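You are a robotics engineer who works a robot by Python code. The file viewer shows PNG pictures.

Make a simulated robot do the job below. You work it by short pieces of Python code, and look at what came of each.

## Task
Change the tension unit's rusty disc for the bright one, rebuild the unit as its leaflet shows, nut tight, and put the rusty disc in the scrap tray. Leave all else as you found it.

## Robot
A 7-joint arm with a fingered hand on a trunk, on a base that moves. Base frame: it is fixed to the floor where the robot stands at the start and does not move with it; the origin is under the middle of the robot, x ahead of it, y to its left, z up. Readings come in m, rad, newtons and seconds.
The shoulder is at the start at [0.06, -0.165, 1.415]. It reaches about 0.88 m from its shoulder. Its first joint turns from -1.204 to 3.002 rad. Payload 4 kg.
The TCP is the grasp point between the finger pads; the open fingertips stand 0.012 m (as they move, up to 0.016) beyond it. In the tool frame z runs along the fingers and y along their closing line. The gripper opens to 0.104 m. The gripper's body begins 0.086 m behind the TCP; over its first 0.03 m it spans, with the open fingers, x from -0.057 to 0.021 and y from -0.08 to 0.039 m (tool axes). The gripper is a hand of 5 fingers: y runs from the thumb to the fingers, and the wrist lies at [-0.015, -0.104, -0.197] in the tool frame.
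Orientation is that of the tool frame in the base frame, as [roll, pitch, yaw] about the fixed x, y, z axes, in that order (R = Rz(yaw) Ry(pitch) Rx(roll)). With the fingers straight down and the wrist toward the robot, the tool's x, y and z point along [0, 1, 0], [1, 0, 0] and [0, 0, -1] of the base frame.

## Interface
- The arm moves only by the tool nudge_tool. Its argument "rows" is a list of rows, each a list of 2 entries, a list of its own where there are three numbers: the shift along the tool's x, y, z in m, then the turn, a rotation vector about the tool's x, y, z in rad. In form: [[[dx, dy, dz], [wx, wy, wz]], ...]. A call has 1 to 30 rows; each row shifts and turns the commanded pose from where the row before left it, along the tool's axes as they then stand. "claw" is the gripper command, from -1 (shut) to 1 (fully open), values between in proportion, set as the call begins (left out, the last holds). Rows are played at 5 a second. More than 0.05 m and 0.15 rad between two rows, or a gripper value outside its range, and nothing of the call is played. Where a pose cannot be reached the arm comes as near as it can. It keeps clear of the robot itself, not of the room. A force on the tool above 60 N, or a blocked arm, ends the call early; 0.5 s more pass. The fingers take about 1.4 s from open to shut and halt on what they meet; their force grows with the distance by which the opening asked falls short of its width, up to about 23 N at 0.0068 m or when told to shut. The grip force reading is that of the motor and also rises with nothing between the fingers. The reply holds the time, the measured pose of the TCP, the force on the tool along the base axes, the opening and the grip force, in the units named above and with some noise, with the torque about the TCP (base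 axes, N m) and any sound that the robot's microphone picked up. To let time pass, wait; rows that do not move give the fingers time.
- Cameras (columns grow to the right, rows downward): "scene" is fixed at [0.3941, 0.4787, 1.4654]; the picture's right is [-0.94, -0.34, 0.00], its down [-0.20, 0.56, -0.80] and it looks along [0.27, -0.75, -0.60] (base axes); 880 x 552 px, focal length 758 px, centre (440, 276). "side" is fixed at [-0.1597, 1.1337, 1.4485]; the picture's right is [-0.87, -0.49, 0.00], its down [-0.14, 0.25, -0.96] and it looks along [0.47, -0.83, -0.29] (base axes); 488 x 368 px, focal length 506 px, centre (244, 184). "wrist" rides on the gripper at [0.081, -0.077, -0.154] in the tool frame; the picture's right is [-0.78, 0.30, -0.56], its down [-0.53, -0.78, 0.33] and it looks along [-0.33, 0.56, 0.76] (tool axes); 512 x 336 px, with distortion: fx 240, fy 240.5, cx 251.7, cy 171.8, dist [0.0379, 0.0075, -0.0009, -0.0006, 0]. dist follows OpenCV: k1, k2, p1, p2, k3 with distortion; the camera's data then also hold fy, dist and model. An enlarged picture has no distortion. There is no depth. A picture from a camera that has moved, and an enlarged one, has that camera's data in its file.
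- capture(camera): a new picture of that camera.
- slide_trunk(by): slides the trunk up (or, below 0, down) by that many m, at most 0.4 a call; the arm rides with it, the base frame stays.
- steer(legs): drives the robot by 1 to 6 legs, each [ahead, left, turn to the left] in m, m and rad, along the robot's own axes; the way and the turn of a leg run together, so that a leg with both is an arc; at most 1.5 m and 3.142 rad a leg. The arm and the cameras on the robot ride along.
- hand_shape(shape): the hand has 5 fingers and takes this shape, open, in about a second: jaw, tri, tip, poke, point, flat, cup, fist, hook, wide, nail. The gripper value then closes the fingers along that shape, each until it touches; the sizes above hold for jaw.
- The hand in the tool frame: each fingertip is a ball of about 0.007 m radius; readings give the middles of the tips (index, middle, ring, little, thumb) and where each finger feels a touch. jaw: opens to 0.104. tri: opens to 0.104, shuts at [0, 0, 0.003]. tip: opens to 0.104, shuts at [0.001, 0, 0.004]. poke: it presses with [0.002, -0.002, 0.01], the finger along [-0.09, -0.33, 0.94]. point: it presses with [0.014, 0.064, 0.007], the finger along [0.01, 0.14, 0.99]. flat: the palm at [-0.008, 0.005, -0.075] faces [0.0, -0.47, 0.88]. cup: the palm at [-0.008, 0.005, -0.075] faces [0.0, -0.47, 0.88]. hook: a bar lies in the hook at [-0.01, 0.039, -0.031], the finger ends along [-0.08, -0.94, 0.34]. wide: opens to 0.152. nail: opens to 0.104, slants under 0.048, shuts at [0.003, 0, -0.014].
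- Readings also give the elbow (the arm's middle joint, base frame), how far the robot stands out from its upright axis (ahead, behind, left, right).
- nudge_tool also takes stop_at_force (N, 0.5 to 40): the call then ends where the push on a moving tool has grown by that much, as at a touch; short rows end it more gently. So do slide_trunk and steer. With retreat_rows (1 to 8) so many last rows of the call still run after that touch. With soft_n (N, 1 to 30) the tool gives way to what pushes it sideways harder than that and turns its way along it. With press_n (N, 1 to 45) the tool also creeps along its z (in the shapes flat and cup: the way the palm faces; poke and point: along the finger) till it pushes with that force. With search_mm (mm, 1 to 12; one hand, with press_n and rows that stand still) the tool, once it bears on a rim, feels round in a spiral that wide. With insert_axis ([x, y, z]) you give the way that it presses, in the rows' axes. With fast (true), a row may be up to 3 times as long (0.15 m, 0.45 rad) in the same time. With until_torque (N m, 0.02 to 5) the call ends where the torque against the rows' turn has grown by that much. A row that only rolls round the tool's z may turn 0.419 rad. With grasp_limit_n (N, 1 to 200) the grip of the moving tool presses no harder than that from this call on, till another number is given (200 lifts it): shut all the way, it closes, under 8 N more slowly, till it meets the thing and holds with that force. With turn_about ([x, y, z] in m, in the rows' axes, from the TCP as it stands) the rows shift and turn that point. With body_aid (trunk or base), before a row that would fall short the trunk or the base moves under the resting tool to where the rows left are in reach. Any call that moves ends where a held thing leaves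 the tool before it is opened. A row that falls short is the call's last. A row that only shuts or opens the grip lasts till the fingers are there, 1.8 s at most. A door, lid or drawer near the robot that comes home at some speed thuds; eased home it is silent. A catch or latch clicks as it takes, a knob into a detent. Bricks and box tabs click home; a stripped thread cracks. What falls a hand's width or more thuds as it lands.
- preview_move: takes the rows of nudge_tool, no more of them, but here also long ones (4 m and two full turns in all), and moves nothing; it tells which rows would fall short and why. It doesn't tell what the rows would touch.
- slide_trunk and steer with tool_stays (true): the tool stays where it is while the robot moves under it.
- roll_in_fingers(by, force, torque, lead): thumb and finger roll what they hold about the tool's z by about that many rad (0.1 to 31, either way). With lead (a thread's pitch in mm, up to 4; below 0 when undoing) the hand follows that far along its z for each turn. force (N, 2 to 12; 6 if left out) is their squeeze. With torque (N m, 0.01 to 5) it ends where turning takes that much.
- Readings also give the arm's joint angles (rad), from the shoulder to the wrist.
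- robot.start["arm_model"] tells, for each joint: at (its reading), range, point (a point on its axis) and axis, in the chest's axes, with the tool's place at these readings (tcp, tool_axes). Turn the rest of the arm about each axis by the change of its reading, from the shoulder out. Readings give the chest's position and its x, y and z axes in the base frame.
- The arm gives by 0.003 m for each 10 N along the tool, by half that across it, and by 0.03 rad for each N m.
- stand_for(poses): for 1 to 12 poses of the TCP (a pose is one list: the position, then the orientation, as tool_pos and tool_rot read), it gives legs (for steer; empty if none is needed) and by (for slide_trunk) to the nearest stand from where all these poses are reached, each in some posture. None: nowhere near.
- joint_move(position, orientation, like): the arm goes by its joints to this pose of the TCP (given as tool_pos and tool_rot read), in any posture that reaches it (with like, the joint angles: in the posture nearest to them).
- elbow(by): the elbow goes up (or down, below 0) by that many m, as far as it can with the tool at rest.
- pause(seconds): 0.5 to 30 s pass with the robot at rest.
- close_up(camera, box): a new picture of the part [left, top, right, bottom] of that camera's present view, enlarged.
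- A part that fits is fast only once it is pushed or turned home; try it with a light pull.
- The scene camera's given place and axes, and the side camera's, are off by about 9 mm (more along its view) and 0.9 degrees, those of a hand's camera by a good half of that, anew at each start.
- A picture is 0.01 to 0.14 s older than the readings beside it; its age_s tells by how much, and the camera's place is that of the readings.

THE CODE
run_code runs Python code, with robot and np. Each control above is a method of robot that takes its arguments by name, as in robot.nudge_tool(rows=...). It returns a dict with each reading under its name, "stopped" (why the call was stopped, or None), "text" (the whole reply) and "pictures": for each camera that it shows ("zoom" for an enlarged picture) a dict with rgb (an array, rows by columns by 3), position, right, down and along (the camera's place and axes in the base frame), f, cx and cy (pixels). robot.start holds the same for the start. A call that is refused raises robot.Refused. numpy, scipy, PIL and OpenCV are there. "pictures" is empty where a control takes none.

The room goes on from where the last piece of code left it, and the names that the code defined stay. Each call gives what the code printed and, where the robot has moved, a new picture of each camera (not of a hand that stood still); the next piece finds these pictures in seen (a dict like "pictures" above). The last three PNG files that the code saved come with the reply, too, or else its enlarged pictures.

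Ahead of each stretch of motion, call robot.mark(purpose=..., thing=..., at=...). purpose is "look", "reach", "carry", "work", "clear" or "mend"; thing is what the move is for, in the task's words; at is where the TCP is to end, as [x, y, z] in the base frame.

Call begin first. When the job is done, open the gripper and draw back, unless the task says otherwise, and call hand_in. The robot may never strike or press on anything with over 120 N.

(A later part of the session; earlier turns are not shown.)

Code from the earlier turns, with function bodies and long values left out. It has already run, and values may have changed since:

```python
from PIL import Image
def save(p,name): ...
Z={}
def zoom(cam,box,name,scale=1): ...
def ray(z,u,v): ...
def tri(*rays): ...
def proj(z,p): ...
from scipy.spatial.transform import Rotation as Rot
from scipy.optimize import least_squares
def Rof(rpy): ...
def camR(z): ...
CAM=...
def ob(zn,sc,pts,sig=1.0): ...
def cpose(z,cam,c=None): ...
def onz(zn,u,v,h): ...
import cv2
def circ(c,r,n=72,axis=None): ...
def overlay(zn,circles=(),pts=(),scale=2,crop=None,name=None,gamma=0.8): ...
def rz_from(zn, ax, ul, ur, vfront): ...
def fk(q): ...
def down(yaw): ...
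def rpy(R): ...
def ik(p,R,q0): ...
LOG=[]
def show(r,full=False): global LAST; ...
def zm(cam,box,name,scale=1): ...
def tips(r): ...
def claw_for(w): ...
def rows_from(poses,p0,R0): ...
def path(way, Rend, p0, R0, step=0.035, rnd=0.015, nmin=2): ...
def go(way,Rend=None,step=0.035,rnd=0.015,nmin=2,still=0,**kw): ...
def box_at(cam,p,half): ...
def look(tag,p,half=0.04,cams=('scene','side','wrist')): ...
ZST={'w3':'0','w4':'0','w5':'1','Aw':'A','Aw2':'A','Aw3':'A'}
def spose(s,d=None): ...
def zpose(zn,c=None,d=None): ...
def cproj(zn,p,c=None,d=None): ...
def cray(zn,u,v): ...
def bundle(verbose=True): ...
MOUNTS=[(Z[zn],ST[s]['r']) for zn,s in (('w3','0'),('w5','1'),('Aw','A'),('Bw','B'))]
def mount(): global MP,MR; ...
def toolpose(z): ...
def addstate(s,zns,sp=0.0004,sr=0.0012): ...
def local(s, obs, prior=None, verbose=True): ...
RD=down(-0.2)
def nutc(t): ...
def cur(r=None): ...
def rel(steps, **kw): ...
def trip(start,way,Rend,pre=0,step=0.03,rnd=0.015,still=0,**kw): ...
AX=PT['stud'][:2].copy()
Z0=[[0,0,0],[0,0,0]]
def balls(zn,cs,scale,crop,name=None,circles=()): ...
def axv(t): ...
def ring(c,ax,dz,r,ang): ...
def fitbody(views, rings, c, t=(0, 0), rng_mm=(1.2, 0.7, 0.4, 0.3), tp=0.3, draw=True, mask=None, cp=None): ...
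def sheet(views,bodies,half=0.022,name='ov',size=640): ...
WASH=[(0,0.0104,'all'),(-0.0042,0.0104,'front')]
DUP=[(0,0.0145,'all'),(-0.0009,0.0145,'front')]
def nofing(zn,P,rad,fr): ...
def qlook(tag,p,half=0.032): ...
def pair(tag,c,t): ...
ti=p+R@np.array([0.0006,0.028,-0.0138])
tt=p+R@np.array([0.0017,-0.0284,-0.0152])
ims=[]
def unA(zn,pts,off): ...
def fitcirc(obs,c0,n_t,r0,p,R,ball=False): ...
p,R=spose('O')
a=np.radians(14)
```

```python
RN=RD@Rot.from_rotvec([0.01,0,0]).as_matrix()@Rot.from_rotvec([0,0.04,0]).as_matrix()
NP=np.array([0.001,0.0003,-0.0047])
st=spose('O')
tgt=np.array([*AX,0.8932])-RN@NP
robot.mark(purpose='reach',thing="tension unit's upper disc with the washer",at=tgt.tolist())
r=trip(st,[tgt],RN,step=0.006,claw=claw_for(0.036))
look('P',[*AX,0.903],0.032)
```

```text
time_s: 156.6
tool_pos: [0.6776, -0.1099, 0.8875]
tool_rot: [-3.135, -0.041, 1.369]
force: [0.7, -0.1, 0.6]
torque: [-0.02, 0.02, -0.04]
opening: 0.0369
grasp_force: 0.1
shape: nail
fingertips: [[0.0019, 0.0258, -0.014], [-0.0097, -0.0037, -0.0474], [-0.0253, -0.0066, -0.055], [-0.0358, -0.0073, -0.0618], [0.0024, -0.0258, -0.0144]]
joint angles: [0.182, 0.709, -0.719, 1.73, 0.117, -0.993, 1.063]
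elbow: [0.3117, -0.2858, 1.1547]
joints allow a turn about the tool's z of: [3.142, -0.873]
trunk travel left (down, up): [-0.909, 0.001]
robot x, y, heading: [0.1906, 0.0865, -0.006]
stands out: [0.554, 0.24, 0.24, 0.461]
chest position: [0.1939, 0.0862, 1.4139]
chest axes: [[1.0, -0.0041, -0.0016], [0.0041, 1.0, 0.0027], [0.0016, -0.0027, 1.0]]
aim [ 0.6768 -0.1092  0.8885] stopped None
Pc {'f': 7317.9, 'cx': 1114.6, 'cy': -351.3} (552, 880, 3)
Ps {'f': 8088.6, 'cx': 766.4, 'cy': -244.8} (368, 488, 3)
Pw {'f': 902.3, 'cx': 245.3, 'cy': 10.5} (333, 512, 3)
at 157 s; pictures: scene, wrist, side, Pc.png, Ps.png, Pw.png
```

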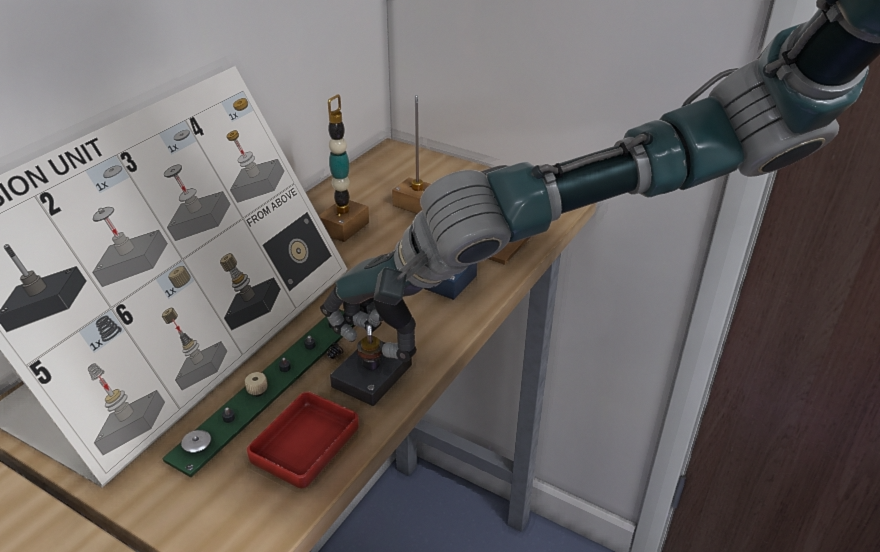

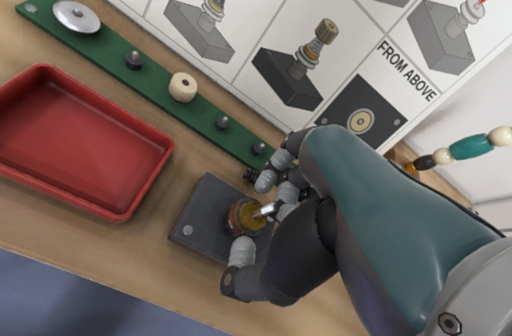

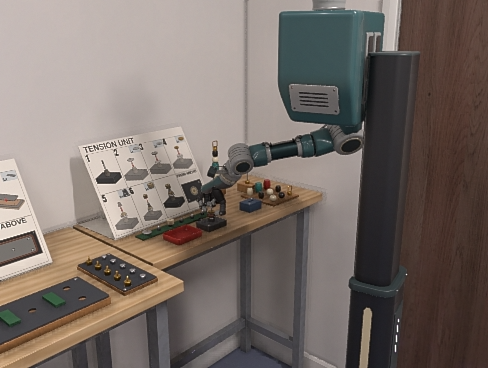

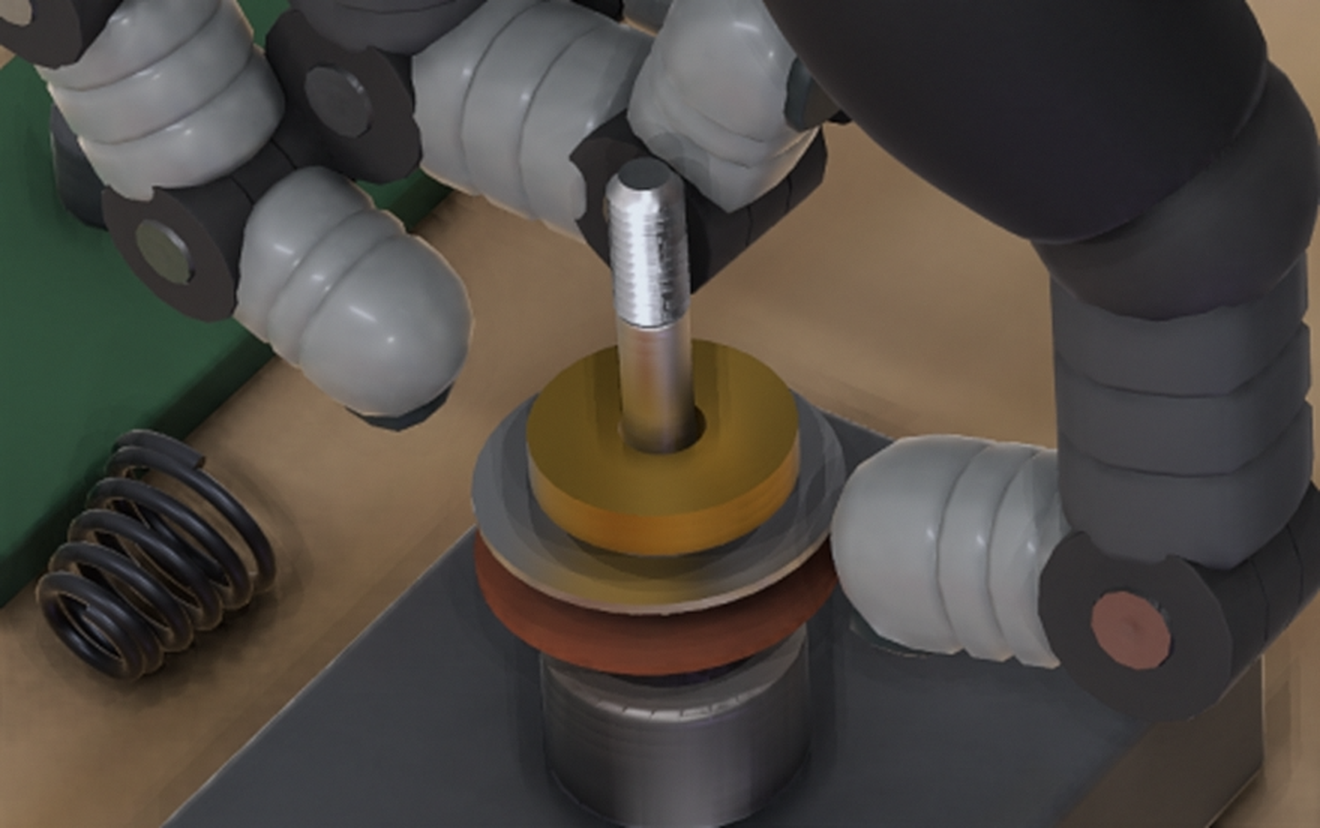

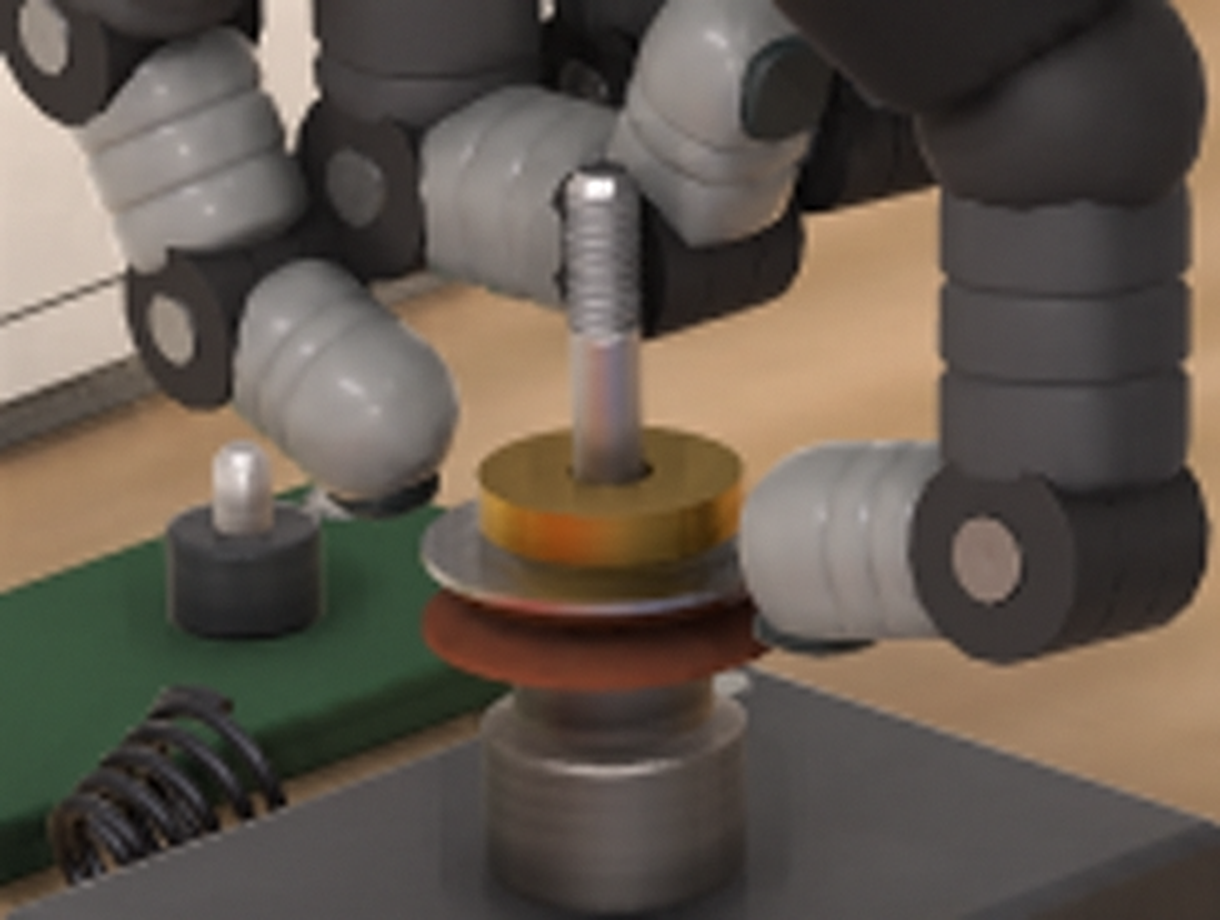

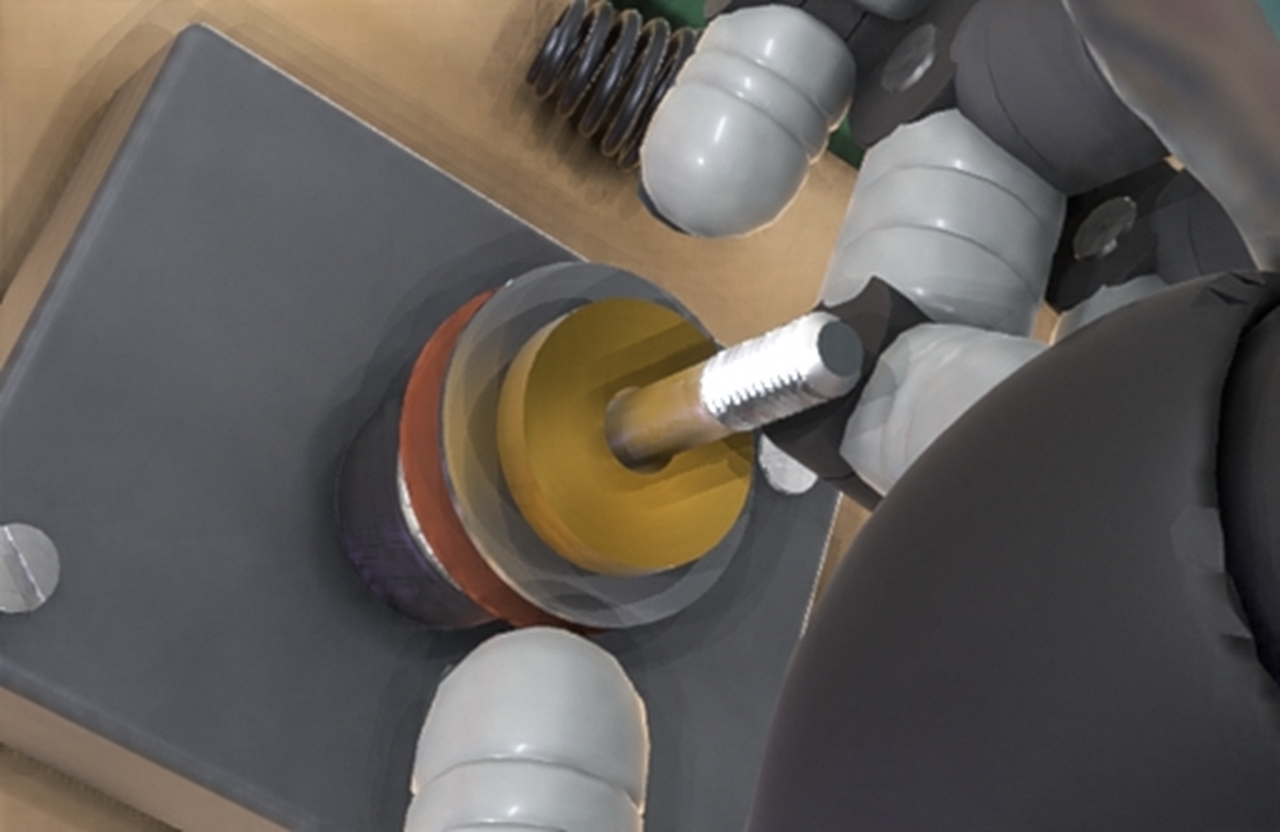

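```python
addstate('P',['Pw'])
o=local('P',{'Pw':(2.5,dict(stud=(839,347),us=(15,568))),'Pc':(1.5,dict(ht=(1131,630),hi=(163,252))),'Ps':(2.5,dict(ht=(986,560),hi=(170,332)))})
p,R=spose('P'); print('nail point',p+R@NP, rpy(R))
print('index nail',fitcirc([('Pc',np.array([(347,410),(372,424),(398,431),(428,418),(447,395)])/1.5),('Ps',np.array([(328,497),(350,514),(385,519),(425,505),(439,485)])/2.5),('Pw',np.array([(640,195),(655,216),(685,233)])/2.5)],[0.0006,0.027,-0.006],np.array([0,np.sin(a),np.cos(a)]),0.005,p,R))
print('thumb nail',fitcirc([('Pc',np.array([(850,625),(866,641),(900,655),(925,655)])/1.5),('Ps',np.array([(757,636),(780,648),(820,654),(860,650),(874,643)])/2.5)],[0.0017,-0.026,-0.006],np.array([0,-np.sin(a),np.cos(a)]),0.0055,p,R))
print('index ball',fitcirc([('Pc',np.array([(450,265),(471,320),(455,378),(400,417),(340,403)])/1.5),('Ps',np.array([(440,360),(458,410),(440,468),(380,499),(335,490)])/2.5),('Pw',np.array([(641,160),(655,205),(705,237),(760,227),(790,200)])/2.5)],[0.0006,0.026,-0.0138],None,0.007,p,R,True))
print('thumb ball',fitcirc([('Pc',np.array([(900,440),(850,476),(832,535),(848,600),(885,638)])/1.5),('Ps',np.array([(810,447),(762,475),(739,535),(752,600),(790,632)])/2.5),('Pw',np.array([(440,688),(485,645),(545,627),(605,652),(643,720)])/2.5)],[0.0017,-0.026,-0.0152],None,0.0078,p,R,True))
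```

```text
hand [ 0.6774 -0.1092  0.8877] off [ 0.0005 -0.0001  0.0001  0.0002 -0.0004 -0.0004] res [ 0.1  0.4  0.  -0.7 -0.   0.  -0.3  0.1  0.  -0.   0.6 -0.2]
hi [ 0.7206 -0.1108  0.9053] tool [ 0.0078  0.0425 -0.0175]
ht [ 0.6318 -0.0922  0.9081] tool [ 0.0084 -0.0481 -0.0198]
nail point [ 0.6779 -0.1084  0.8924] [-3.1358536928099268, -0.04205009549213057, 1.3698914272799083]
index nail (array([ 0.0006,  0.0269, -0.0068,  0.0052]), array([0.27, 0.02, 0.34, 0.05, 0.12, 0.16, 0.35, 0.24, 0.33, 0.32, 0.06,
       0.11, 0.03, 0.05]))
thumb nail (array([-0.0004, -0.0253, -0.0066,  0.0075]), array([0.02, 0.22, 0.07, 0.09, 0.57, 0.36, 0.31, 0.46, 0.13, 0.6 ]))
index ball (array([ 0.0017,  0.0258, -0.0131,  0.0068]), array([ 0.14,  0.11,  0.02,  0.35,  0.07,  0.05,  0.12,  0.02,  0.07,
        0.09,  0.19,  0.03,  0.04,  0.06,  0.07, -0.05]))
thumb ball (array([ 0.0017, -0.0261, -0.0143,  0.008 ]), array([0.04, 0.16, 0.06, 0.14, 0.45, 0.05, 0.19, 0.05, 0.12, 0.17, 0.27,
       0.35, 0.06, 0.04, 0.17, 0.06]))
at 157 s; pictures: none, as the robot has not moved
```

```python
R=Rof(LAST['tool_rot'])
robot.mark(purpose='reach',thing="tension unit's upper disc with the washer",at=[0.6769,-0.1096,0.8882])
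r=show(robot.nudge_tool(rows=[[(R.T@[-0.0005,-0.0004,0.0005]).tolist(),[0,0,0]]]+[Z0]*5,claw=-1,grasp_limit_n=3.5))
look('Q',[*AX,0.903],0.032)
```

```text
time_s: 158.8
tool_pos: [0.6762, -0.1102, 0.889]
tool_rot: [-3.135, -0.041, 1.369]
force: [0.5, -1.0, 0.3]
mean force: [0.97, -0.86, 0.08]
torque: [0.0, 0.01, -0.03]
opening: 0.022
grasp_force: 3.5
shape: nail
fingertips: [[0.001, 0.0172, -0.0122], [-0.0091, -0.0038, -0.0539], [-0.0251, -0.0061, -0.0611], [-0.035, -0.0071, -0.0665], [0.0032, -0.0203, -0.0145]]
touch: [[-0.0017, 0.0136, -0.0074], -, -, -, [-0.0011, -0.014, -0.0077]]
joint angles: [0.178, 0.712, -0.719, 1.737, 0.117, -0.997, 1.065]
elbow: [0.3117, -0.2858, 1.1547]
joints allow a turn about the tool's z of: [3.142, -0.873]
trunk travel left (down, up): [-0.909, 0.001]
robot x, y, heading: [0.1906, 0.0865, -0.006]
stands out: [0.547, 0.24, 0.24, 0.462]
chest position: [0.194, 0.086, 1.4139]
chest axes: [[1.0, -0.0041, -0.0017], [0.0041, 1.0, 0.0029], [0.0017, -0.0029, 1.0]]
Qc {'f': 7317.9, 'cx': 1114.6, 'cy': -351.3} (552, 880, 3)
Qs {'f': 8088.6, 'cx': 766.4, 'cy': -244.8} (368, 488, 3)
Qw {'f': 910.6, 'cx': 249.6, 'cy': 14.6} (333, 512, 3)
at 159 s; pictures: scene, wrist, side, Qc.png, Qs.png, Qw.png
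```

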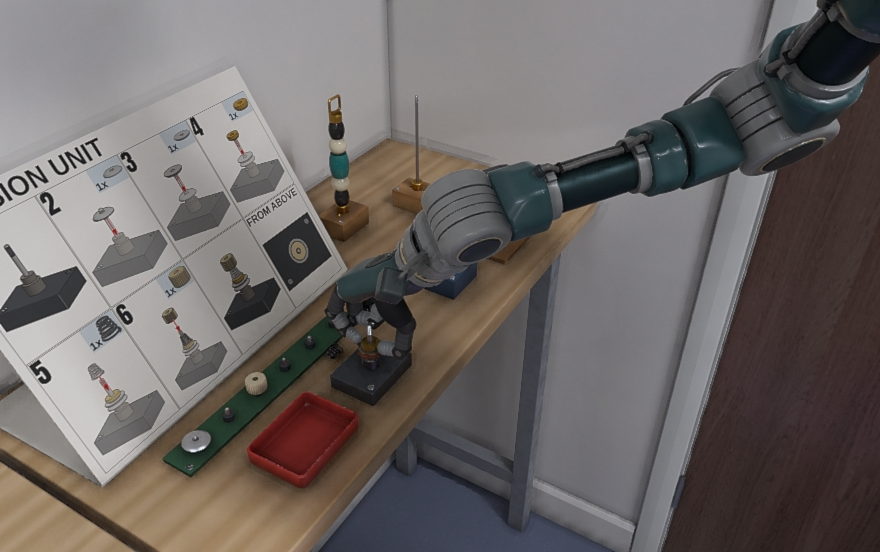

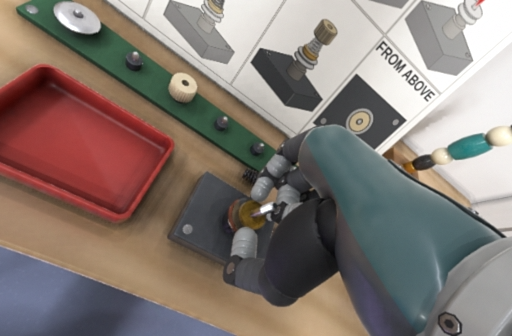

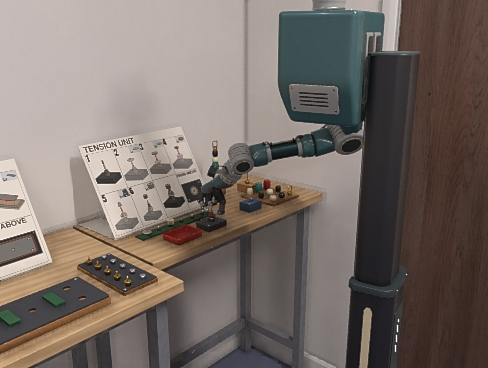

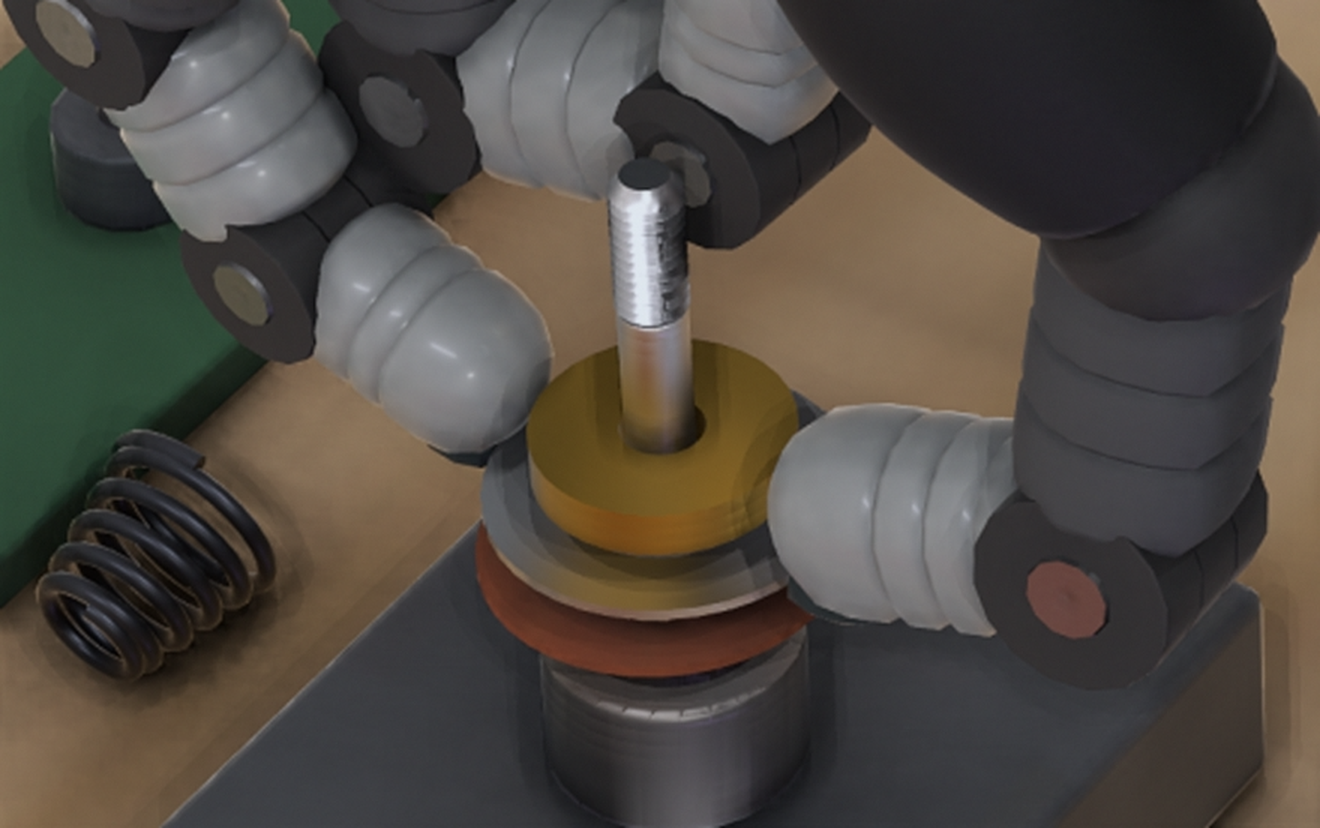

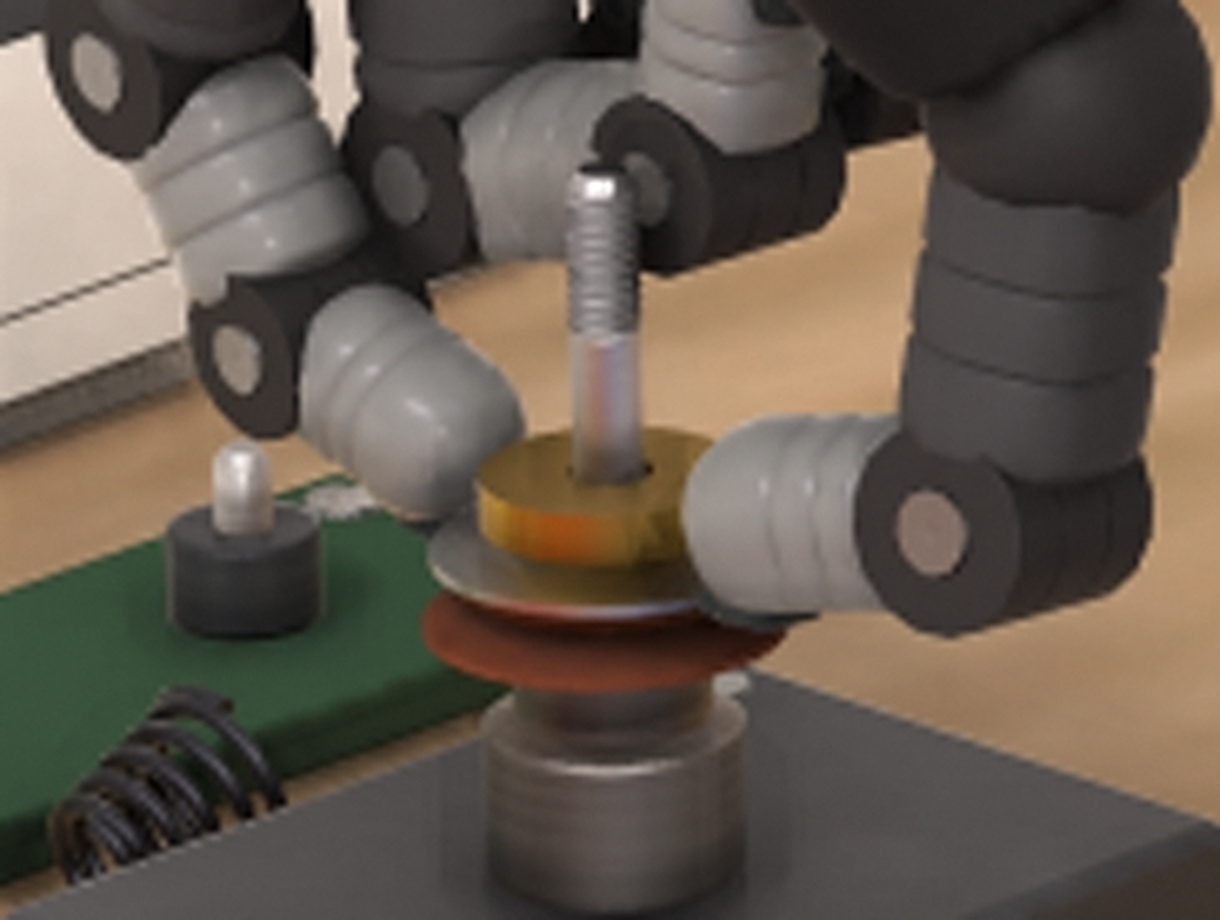

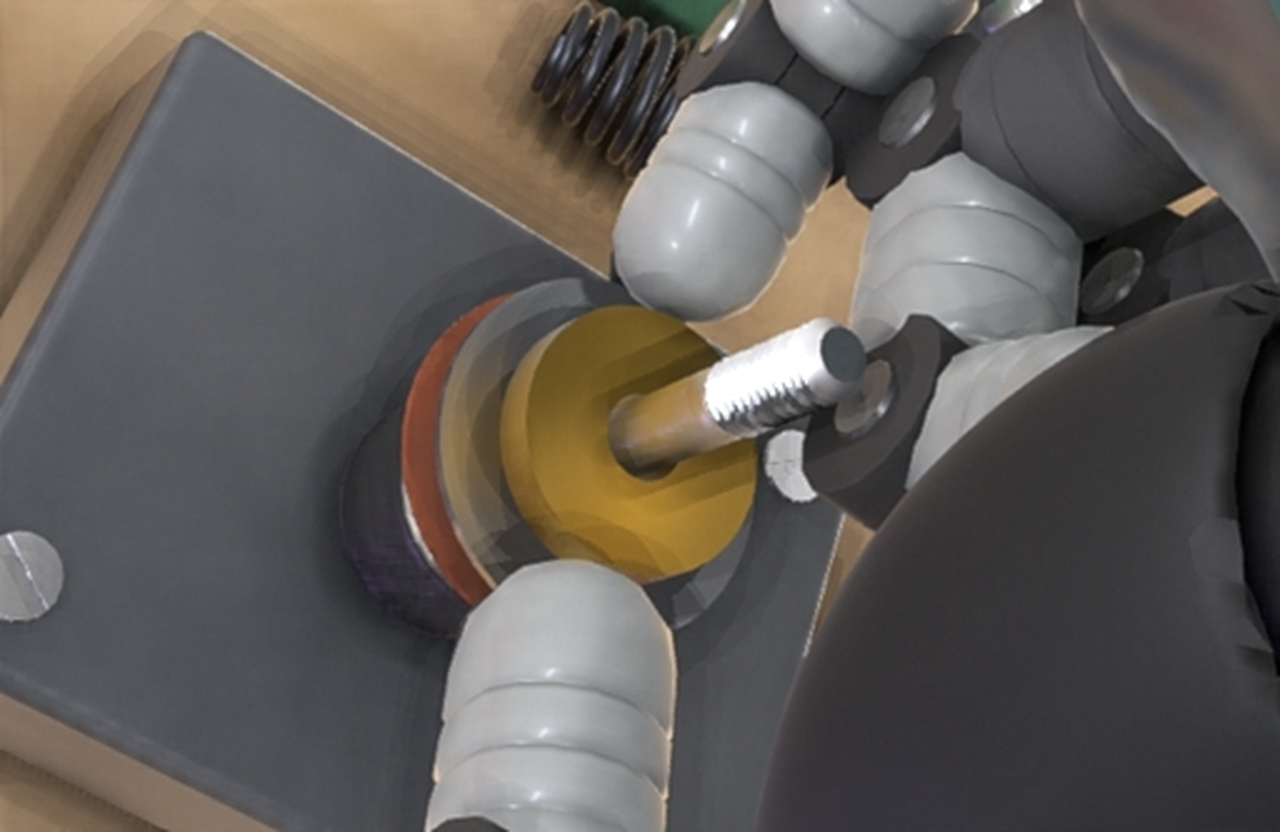

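```python
def bodypair(tag,c,t):
    V=[tag+k for k in 'csw']
    xw=fitbody(V[:2],WASH,c,t,rng_mm=(2,1.2,0.7),mask=nofing)
    xw=fitbody(V[:2],WASH,xw[:3],xw[3:],mask=nofing)
    xd=fitbody(V[:2],DUP,xw[:3]-0.006*axv(xw[3:]),xw[3:],rng_mm=(0.7,0.4,0.3),mask=lambda zn,P,rad,fr:nofing(zn,P,rad,fr)&(fr>-0.3))
    sheet(V,[(xd,DUP),(xw,WASH)],name='ov'+tag); return xd,xw
addstate('Q',['Qw'])
xd,xw=bodypair('Q',[*AX,0.9021],(0,0))
robot.mark(purpose='carry',thing="tension unit's upper disc with the washer",at=[0.6774,-0.1096,0.8985])
r=rel([[0.0005,-0.0001,0.002],[0,0,0.003],[0,0,0.003],[0,0,0.002],[0,0,0],[0,0,0],[0,0,0]])
qlook('R',[*AX,0.91])
r=show(robot.pause(seconds=2))
qlook('S',[*AX,0.91])
xd,xw=bodypair('R',xw[:3]+[0,0,0.0097],xw[3:])
xd2,xw2=bodypair('S',xw[:3],xw[3:])
```

```text
fit c [ 0.6769 -0.1079  0.9024] tilt [0.0047 0.001 ] inliers 180 / 216
fit c [ 0.6769 -0.1079  0.9024] tilt [0.0031 0.0011] inliers 188 / 210
fit c [ 0.6768 -0.1079  0.8961] tilt [ 0.0135 -0.0055] inliers 111 / 124
time_s: 160.3
tool_pos: [0.6768, -0.1102, 0.9005]
tool_rot: [-3.135, -0.041, 1.369]
force: [0.4, 0.2, 0.3]
mean force: [0.16, 0.04, -0.19]
torque: [0.01, 0.0, 0.0]
opening: 0.0219
grasp_force: 4.2
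shape: nail
fingertips: [[0.001, 0.0172, -0.0122], [-0.0091, -0.0038, -0.0539], [-0.0251, -0.0061, -0.0611], [-0.035, -0.0071, -0.0665], [0.0032, -0.0203, -0.0145]]
touch: [[-0.0022, 0.013, -0.0069], -, -, -, [-0.001, -0.0135, -0.0076]]
joint angles: [0.195, 0.733, -0.731, 1.766, 0.134, -1.021, 1.075]
elbow: [0.3146, -0.291, 1.1604]
joints allow a turn about the tool's z of: [3.316, -0.873]
trunk travel left (down, up): [-0.909, 0.001]
robot x, y, heading: [0.1906, 0.0865, -0.006]
stands out: [0.548, 0.24, 0.24, 0.467]
chest position: [0.1939, 0.0861, 1.4136]
chest axes: [[1.0, -0.004, -0.0016], [0.004, 1.0, 0.0028], [0.0016, -0.0028, 1.0]]
stopped: None
time_s: 162.3
tool_pos: [0.6771, -0.1104, 0.9005]
tool_rot: [-3.135, -0.041, 1.369]
force: [1.3, -0.1, -0.2]
mean force: [0.38, 0.03, -0.2]
torque: [0.01, -0.03, -0.04]
opening: 0.0211
grasp_force: 3.7
shape: nail
fingertips: [[0.0032, 0.0182, -0.0128], [-0.0091, -0.0038, -0.0539], [-0.0251, -0.0061, -0.0611], [-0.035, -0.0071, -0.0665], [0.0014, -0.0197, -0.0138]]
touch: [[-0.0016, 0.013, -0.0069], -, -, -, [-0.0031, -0.015, -0.0068]]
joint angles: [0.195, 0.733, -0.731, 1.766, 0.134, -1.021, 1.075]
elbow: [0.3146, -0.291, 1.1604]
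trunk travel left (down, up): [-0.909, 0.001]
robot x, y, heading: [0.1907, 0.0865, -0.006]
stands out: [0.548, 0.24, 0.24, 0.467]
chest position: [0.1941, 0.0862, 1.4136]
chest axes: [[1.0, -0.004, -0.0018], [0.004, 1.0, 0.0028], [0.0018, -0.0028, 1.0]]
fit c [ 0.6772 -0.1078  0.9124] tilt [0.0052 0.0284] inliers 172 / 215
fit c [ 0.6772 -0.1078  0.9124] tilt [0.0043 0.0278] inliers 184 / 207
fit c [ 0.6771 -0.1076  0.9064] tilt [0.01   0.0271] inliers 116 / 129
fit c [ 0.6767 -0.1083  0.9118] tilt [-0.0367  0.0452] inliers 175 / 211
fit c [ 0.6767 -0.1084  0.9118] tilt [-0.0401  0.0463] inliers 175 / 203
fit c [ 0.6765 -0.1083  0.9058] tilt [-0.0286  0.0383] inliers 110 / 123
at 162 s; pictures: scene, wrist, side, ovQ.png, ovR.png, ovS.png
```

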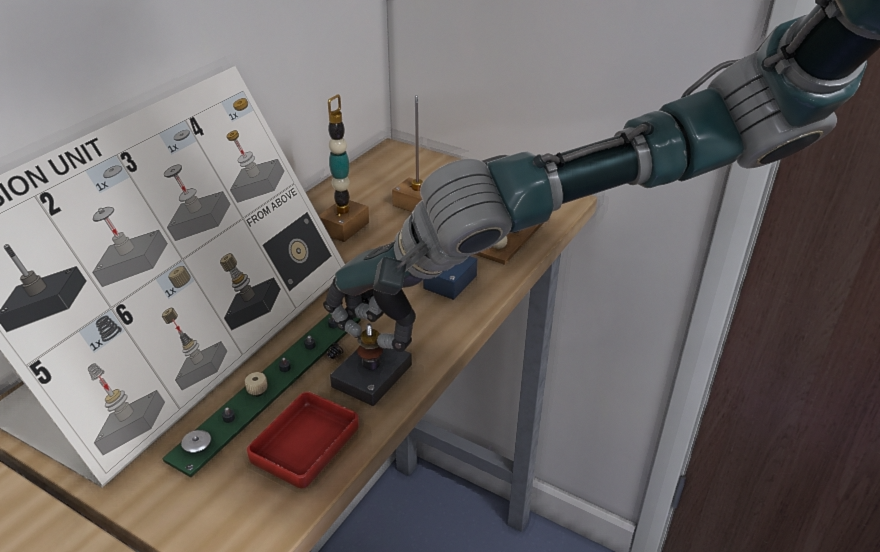

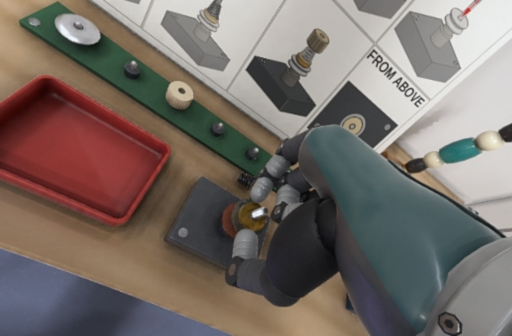

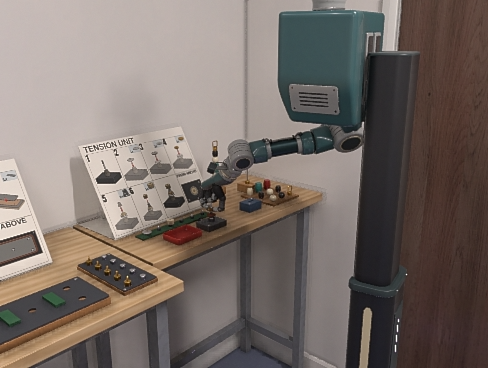

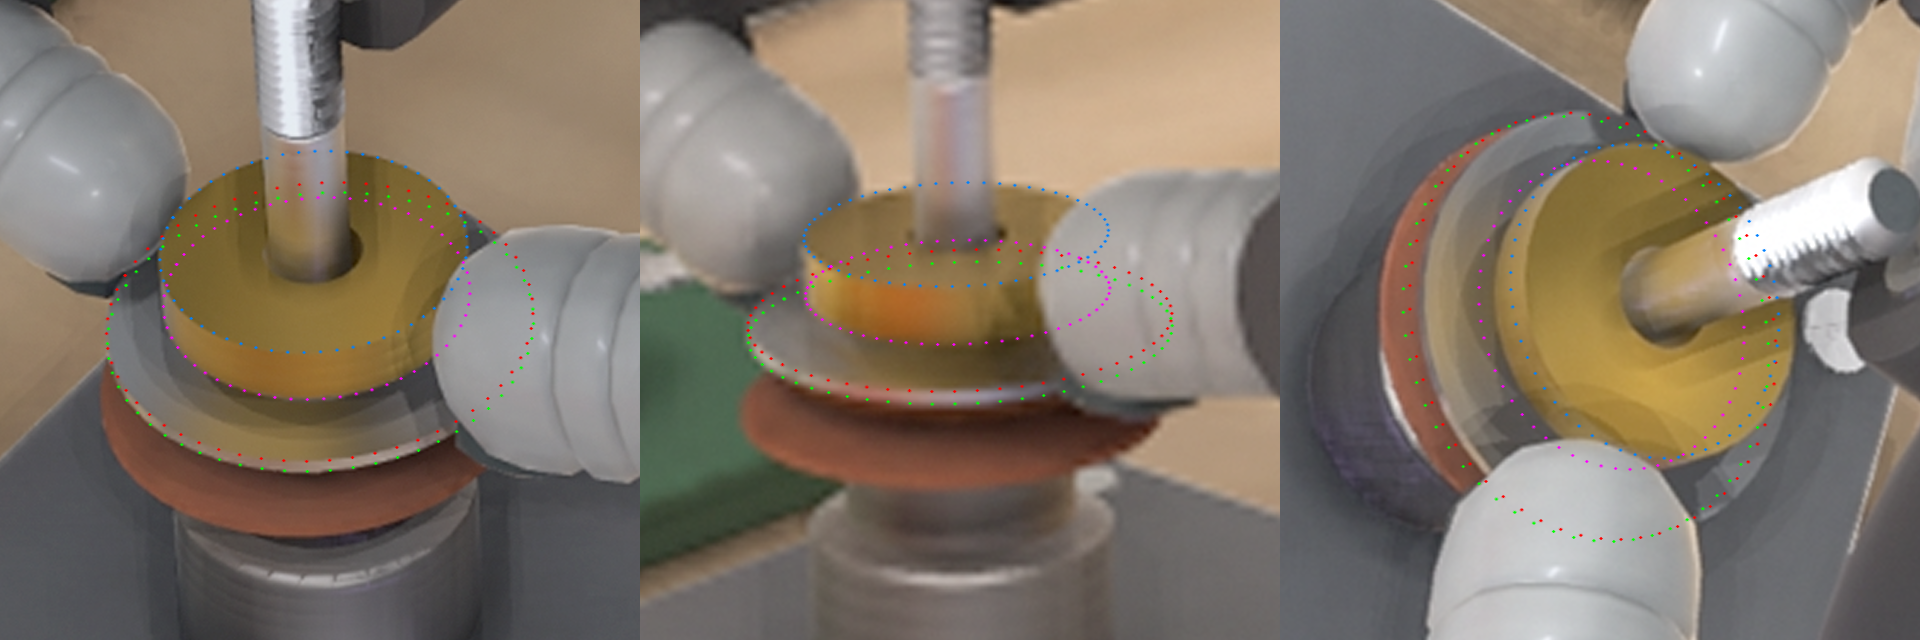

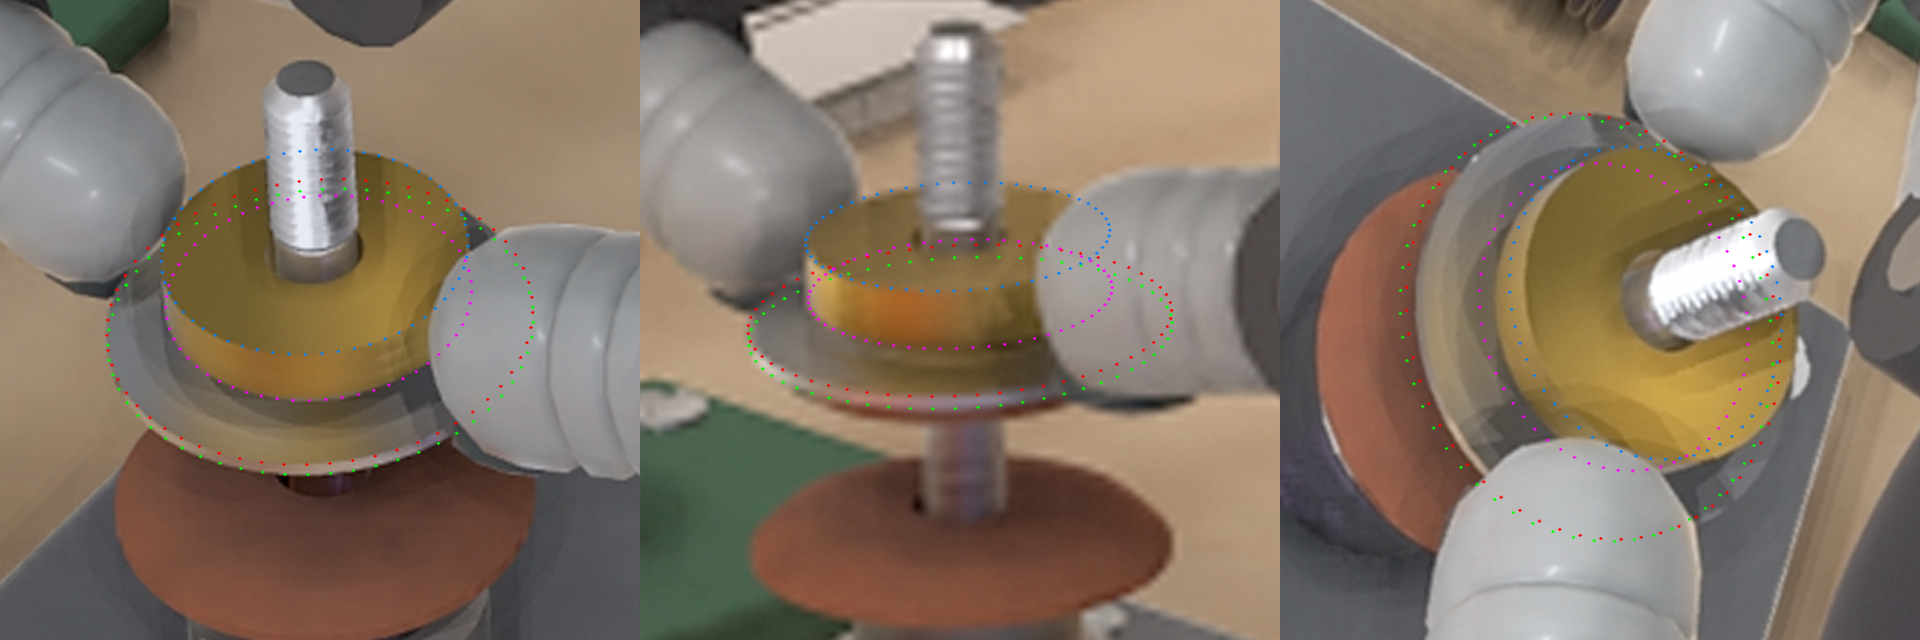

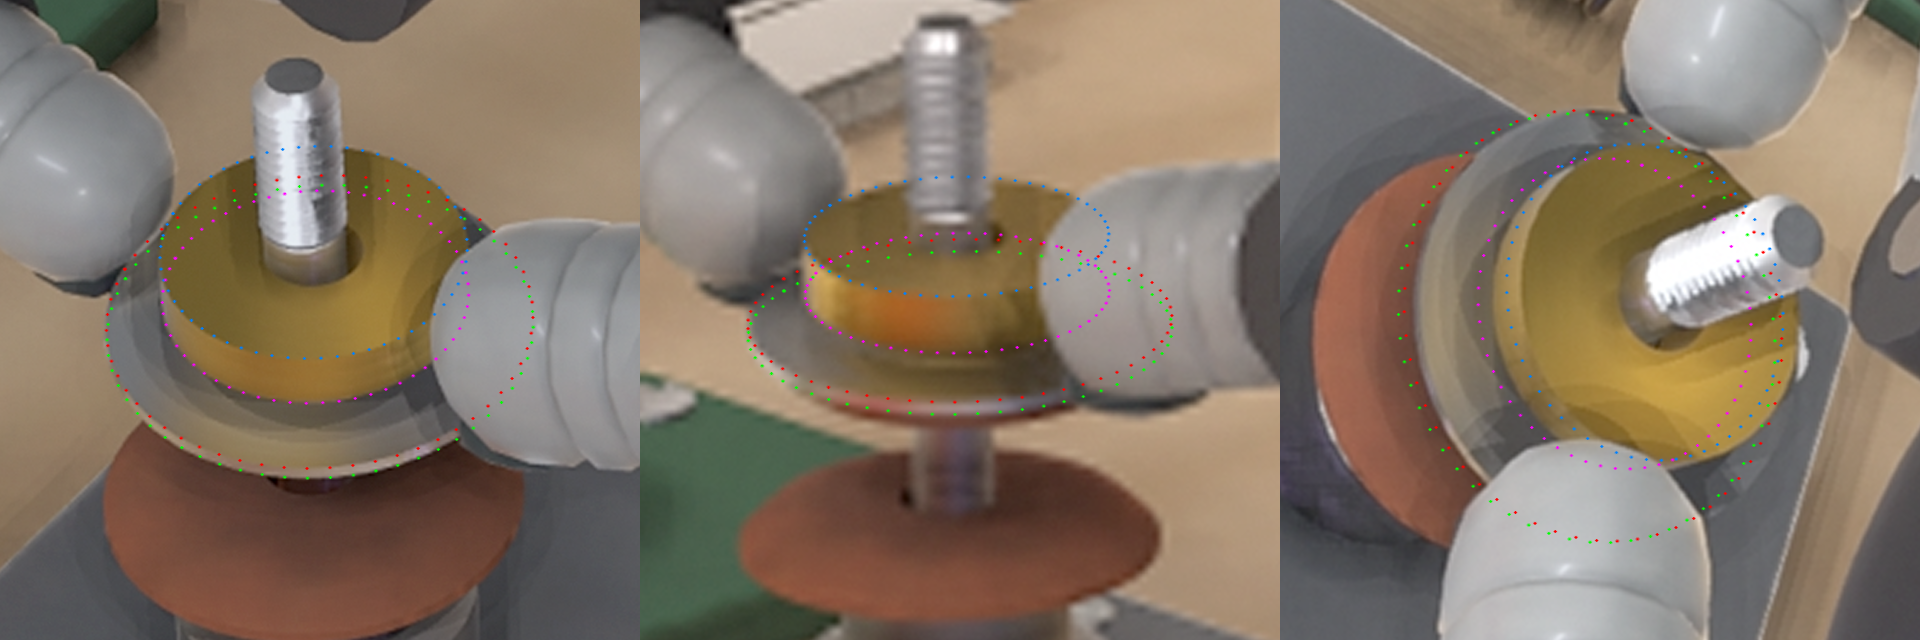

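```python
r=show(robot.pause(seconds=2.5))
qlook('T',[*AX,0.907],0.024)
xd3,xw3=bodypair('T',xw2[:3],xw2[3:])
for k in 'cs': Image.fromarray((255*(np.asarray(Z['T'+k]['rgb'])/255.)**0.6).astype(np.uint8)).resize((1320,828) if k=='c' else (1220,920),Image.LANCZOS).save('T'+k+'.png')
```

```text
time_s: 164.8
tool_pos: [0.6768, -0.1106, 0.9003]
tool_rot: [-3.135, -0.041, 1.369]
force: [-0.4, -0.3, 0.6]
mean force: [0.4, -0.44, -0.19]
torque: [0.04, 0.01, 0.04]
opening: 0.0212
grasp_force: 3.5
shape: nail
fingertips: [[0.0032, 0.0182, -0.0128], [-0.0091, -0.0038, -0.0539], [-0.0251, -0.0061, -0.0611], [-0.035, -0.0071, -0.0665], [0.0016, -0.0197, -0.0151]]
touch: [[-0.0019, 0.0131, -0.0071], -, -, -, [-0.0002, -0.0154, -0.0072]]
joint angles: [0.195, 0.733, -0.731, 1.766, 0.134, -1.021, 1.075]
elbow: [0.3146, -0.291, 1.1604]
trunk travel left (down, up): [-0.909, 0.001]
robot x, y, heading: [0.1906, 0.0865, -0.006]
stands out: [0.547, 0.24, 0.24, 0.467]
chest position: [0.194, 0.086, 1.4136]
chest axes: [[1.0, -0.0041, -0.0017], [0.0041, 1.0, 0.0029], [0.0016, -0.0029, 1.0]]
fit c [ 0.6769 -0.108   0.9119] tilt [-0.0192  0.0361] inliers 175 / 216
fit c [ 0.6769 -0.108   0.9119] tilt [-0.0196  0.0356] inliers 182 / 207
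fit c [ 0.6767 -0.1078  0.906 ] tilt [-0.0111  0.0369] inliers 127 / 139
at 165 s; pictures: scene, wrist, side, ovT.png, Tc.png, Ts.png
```

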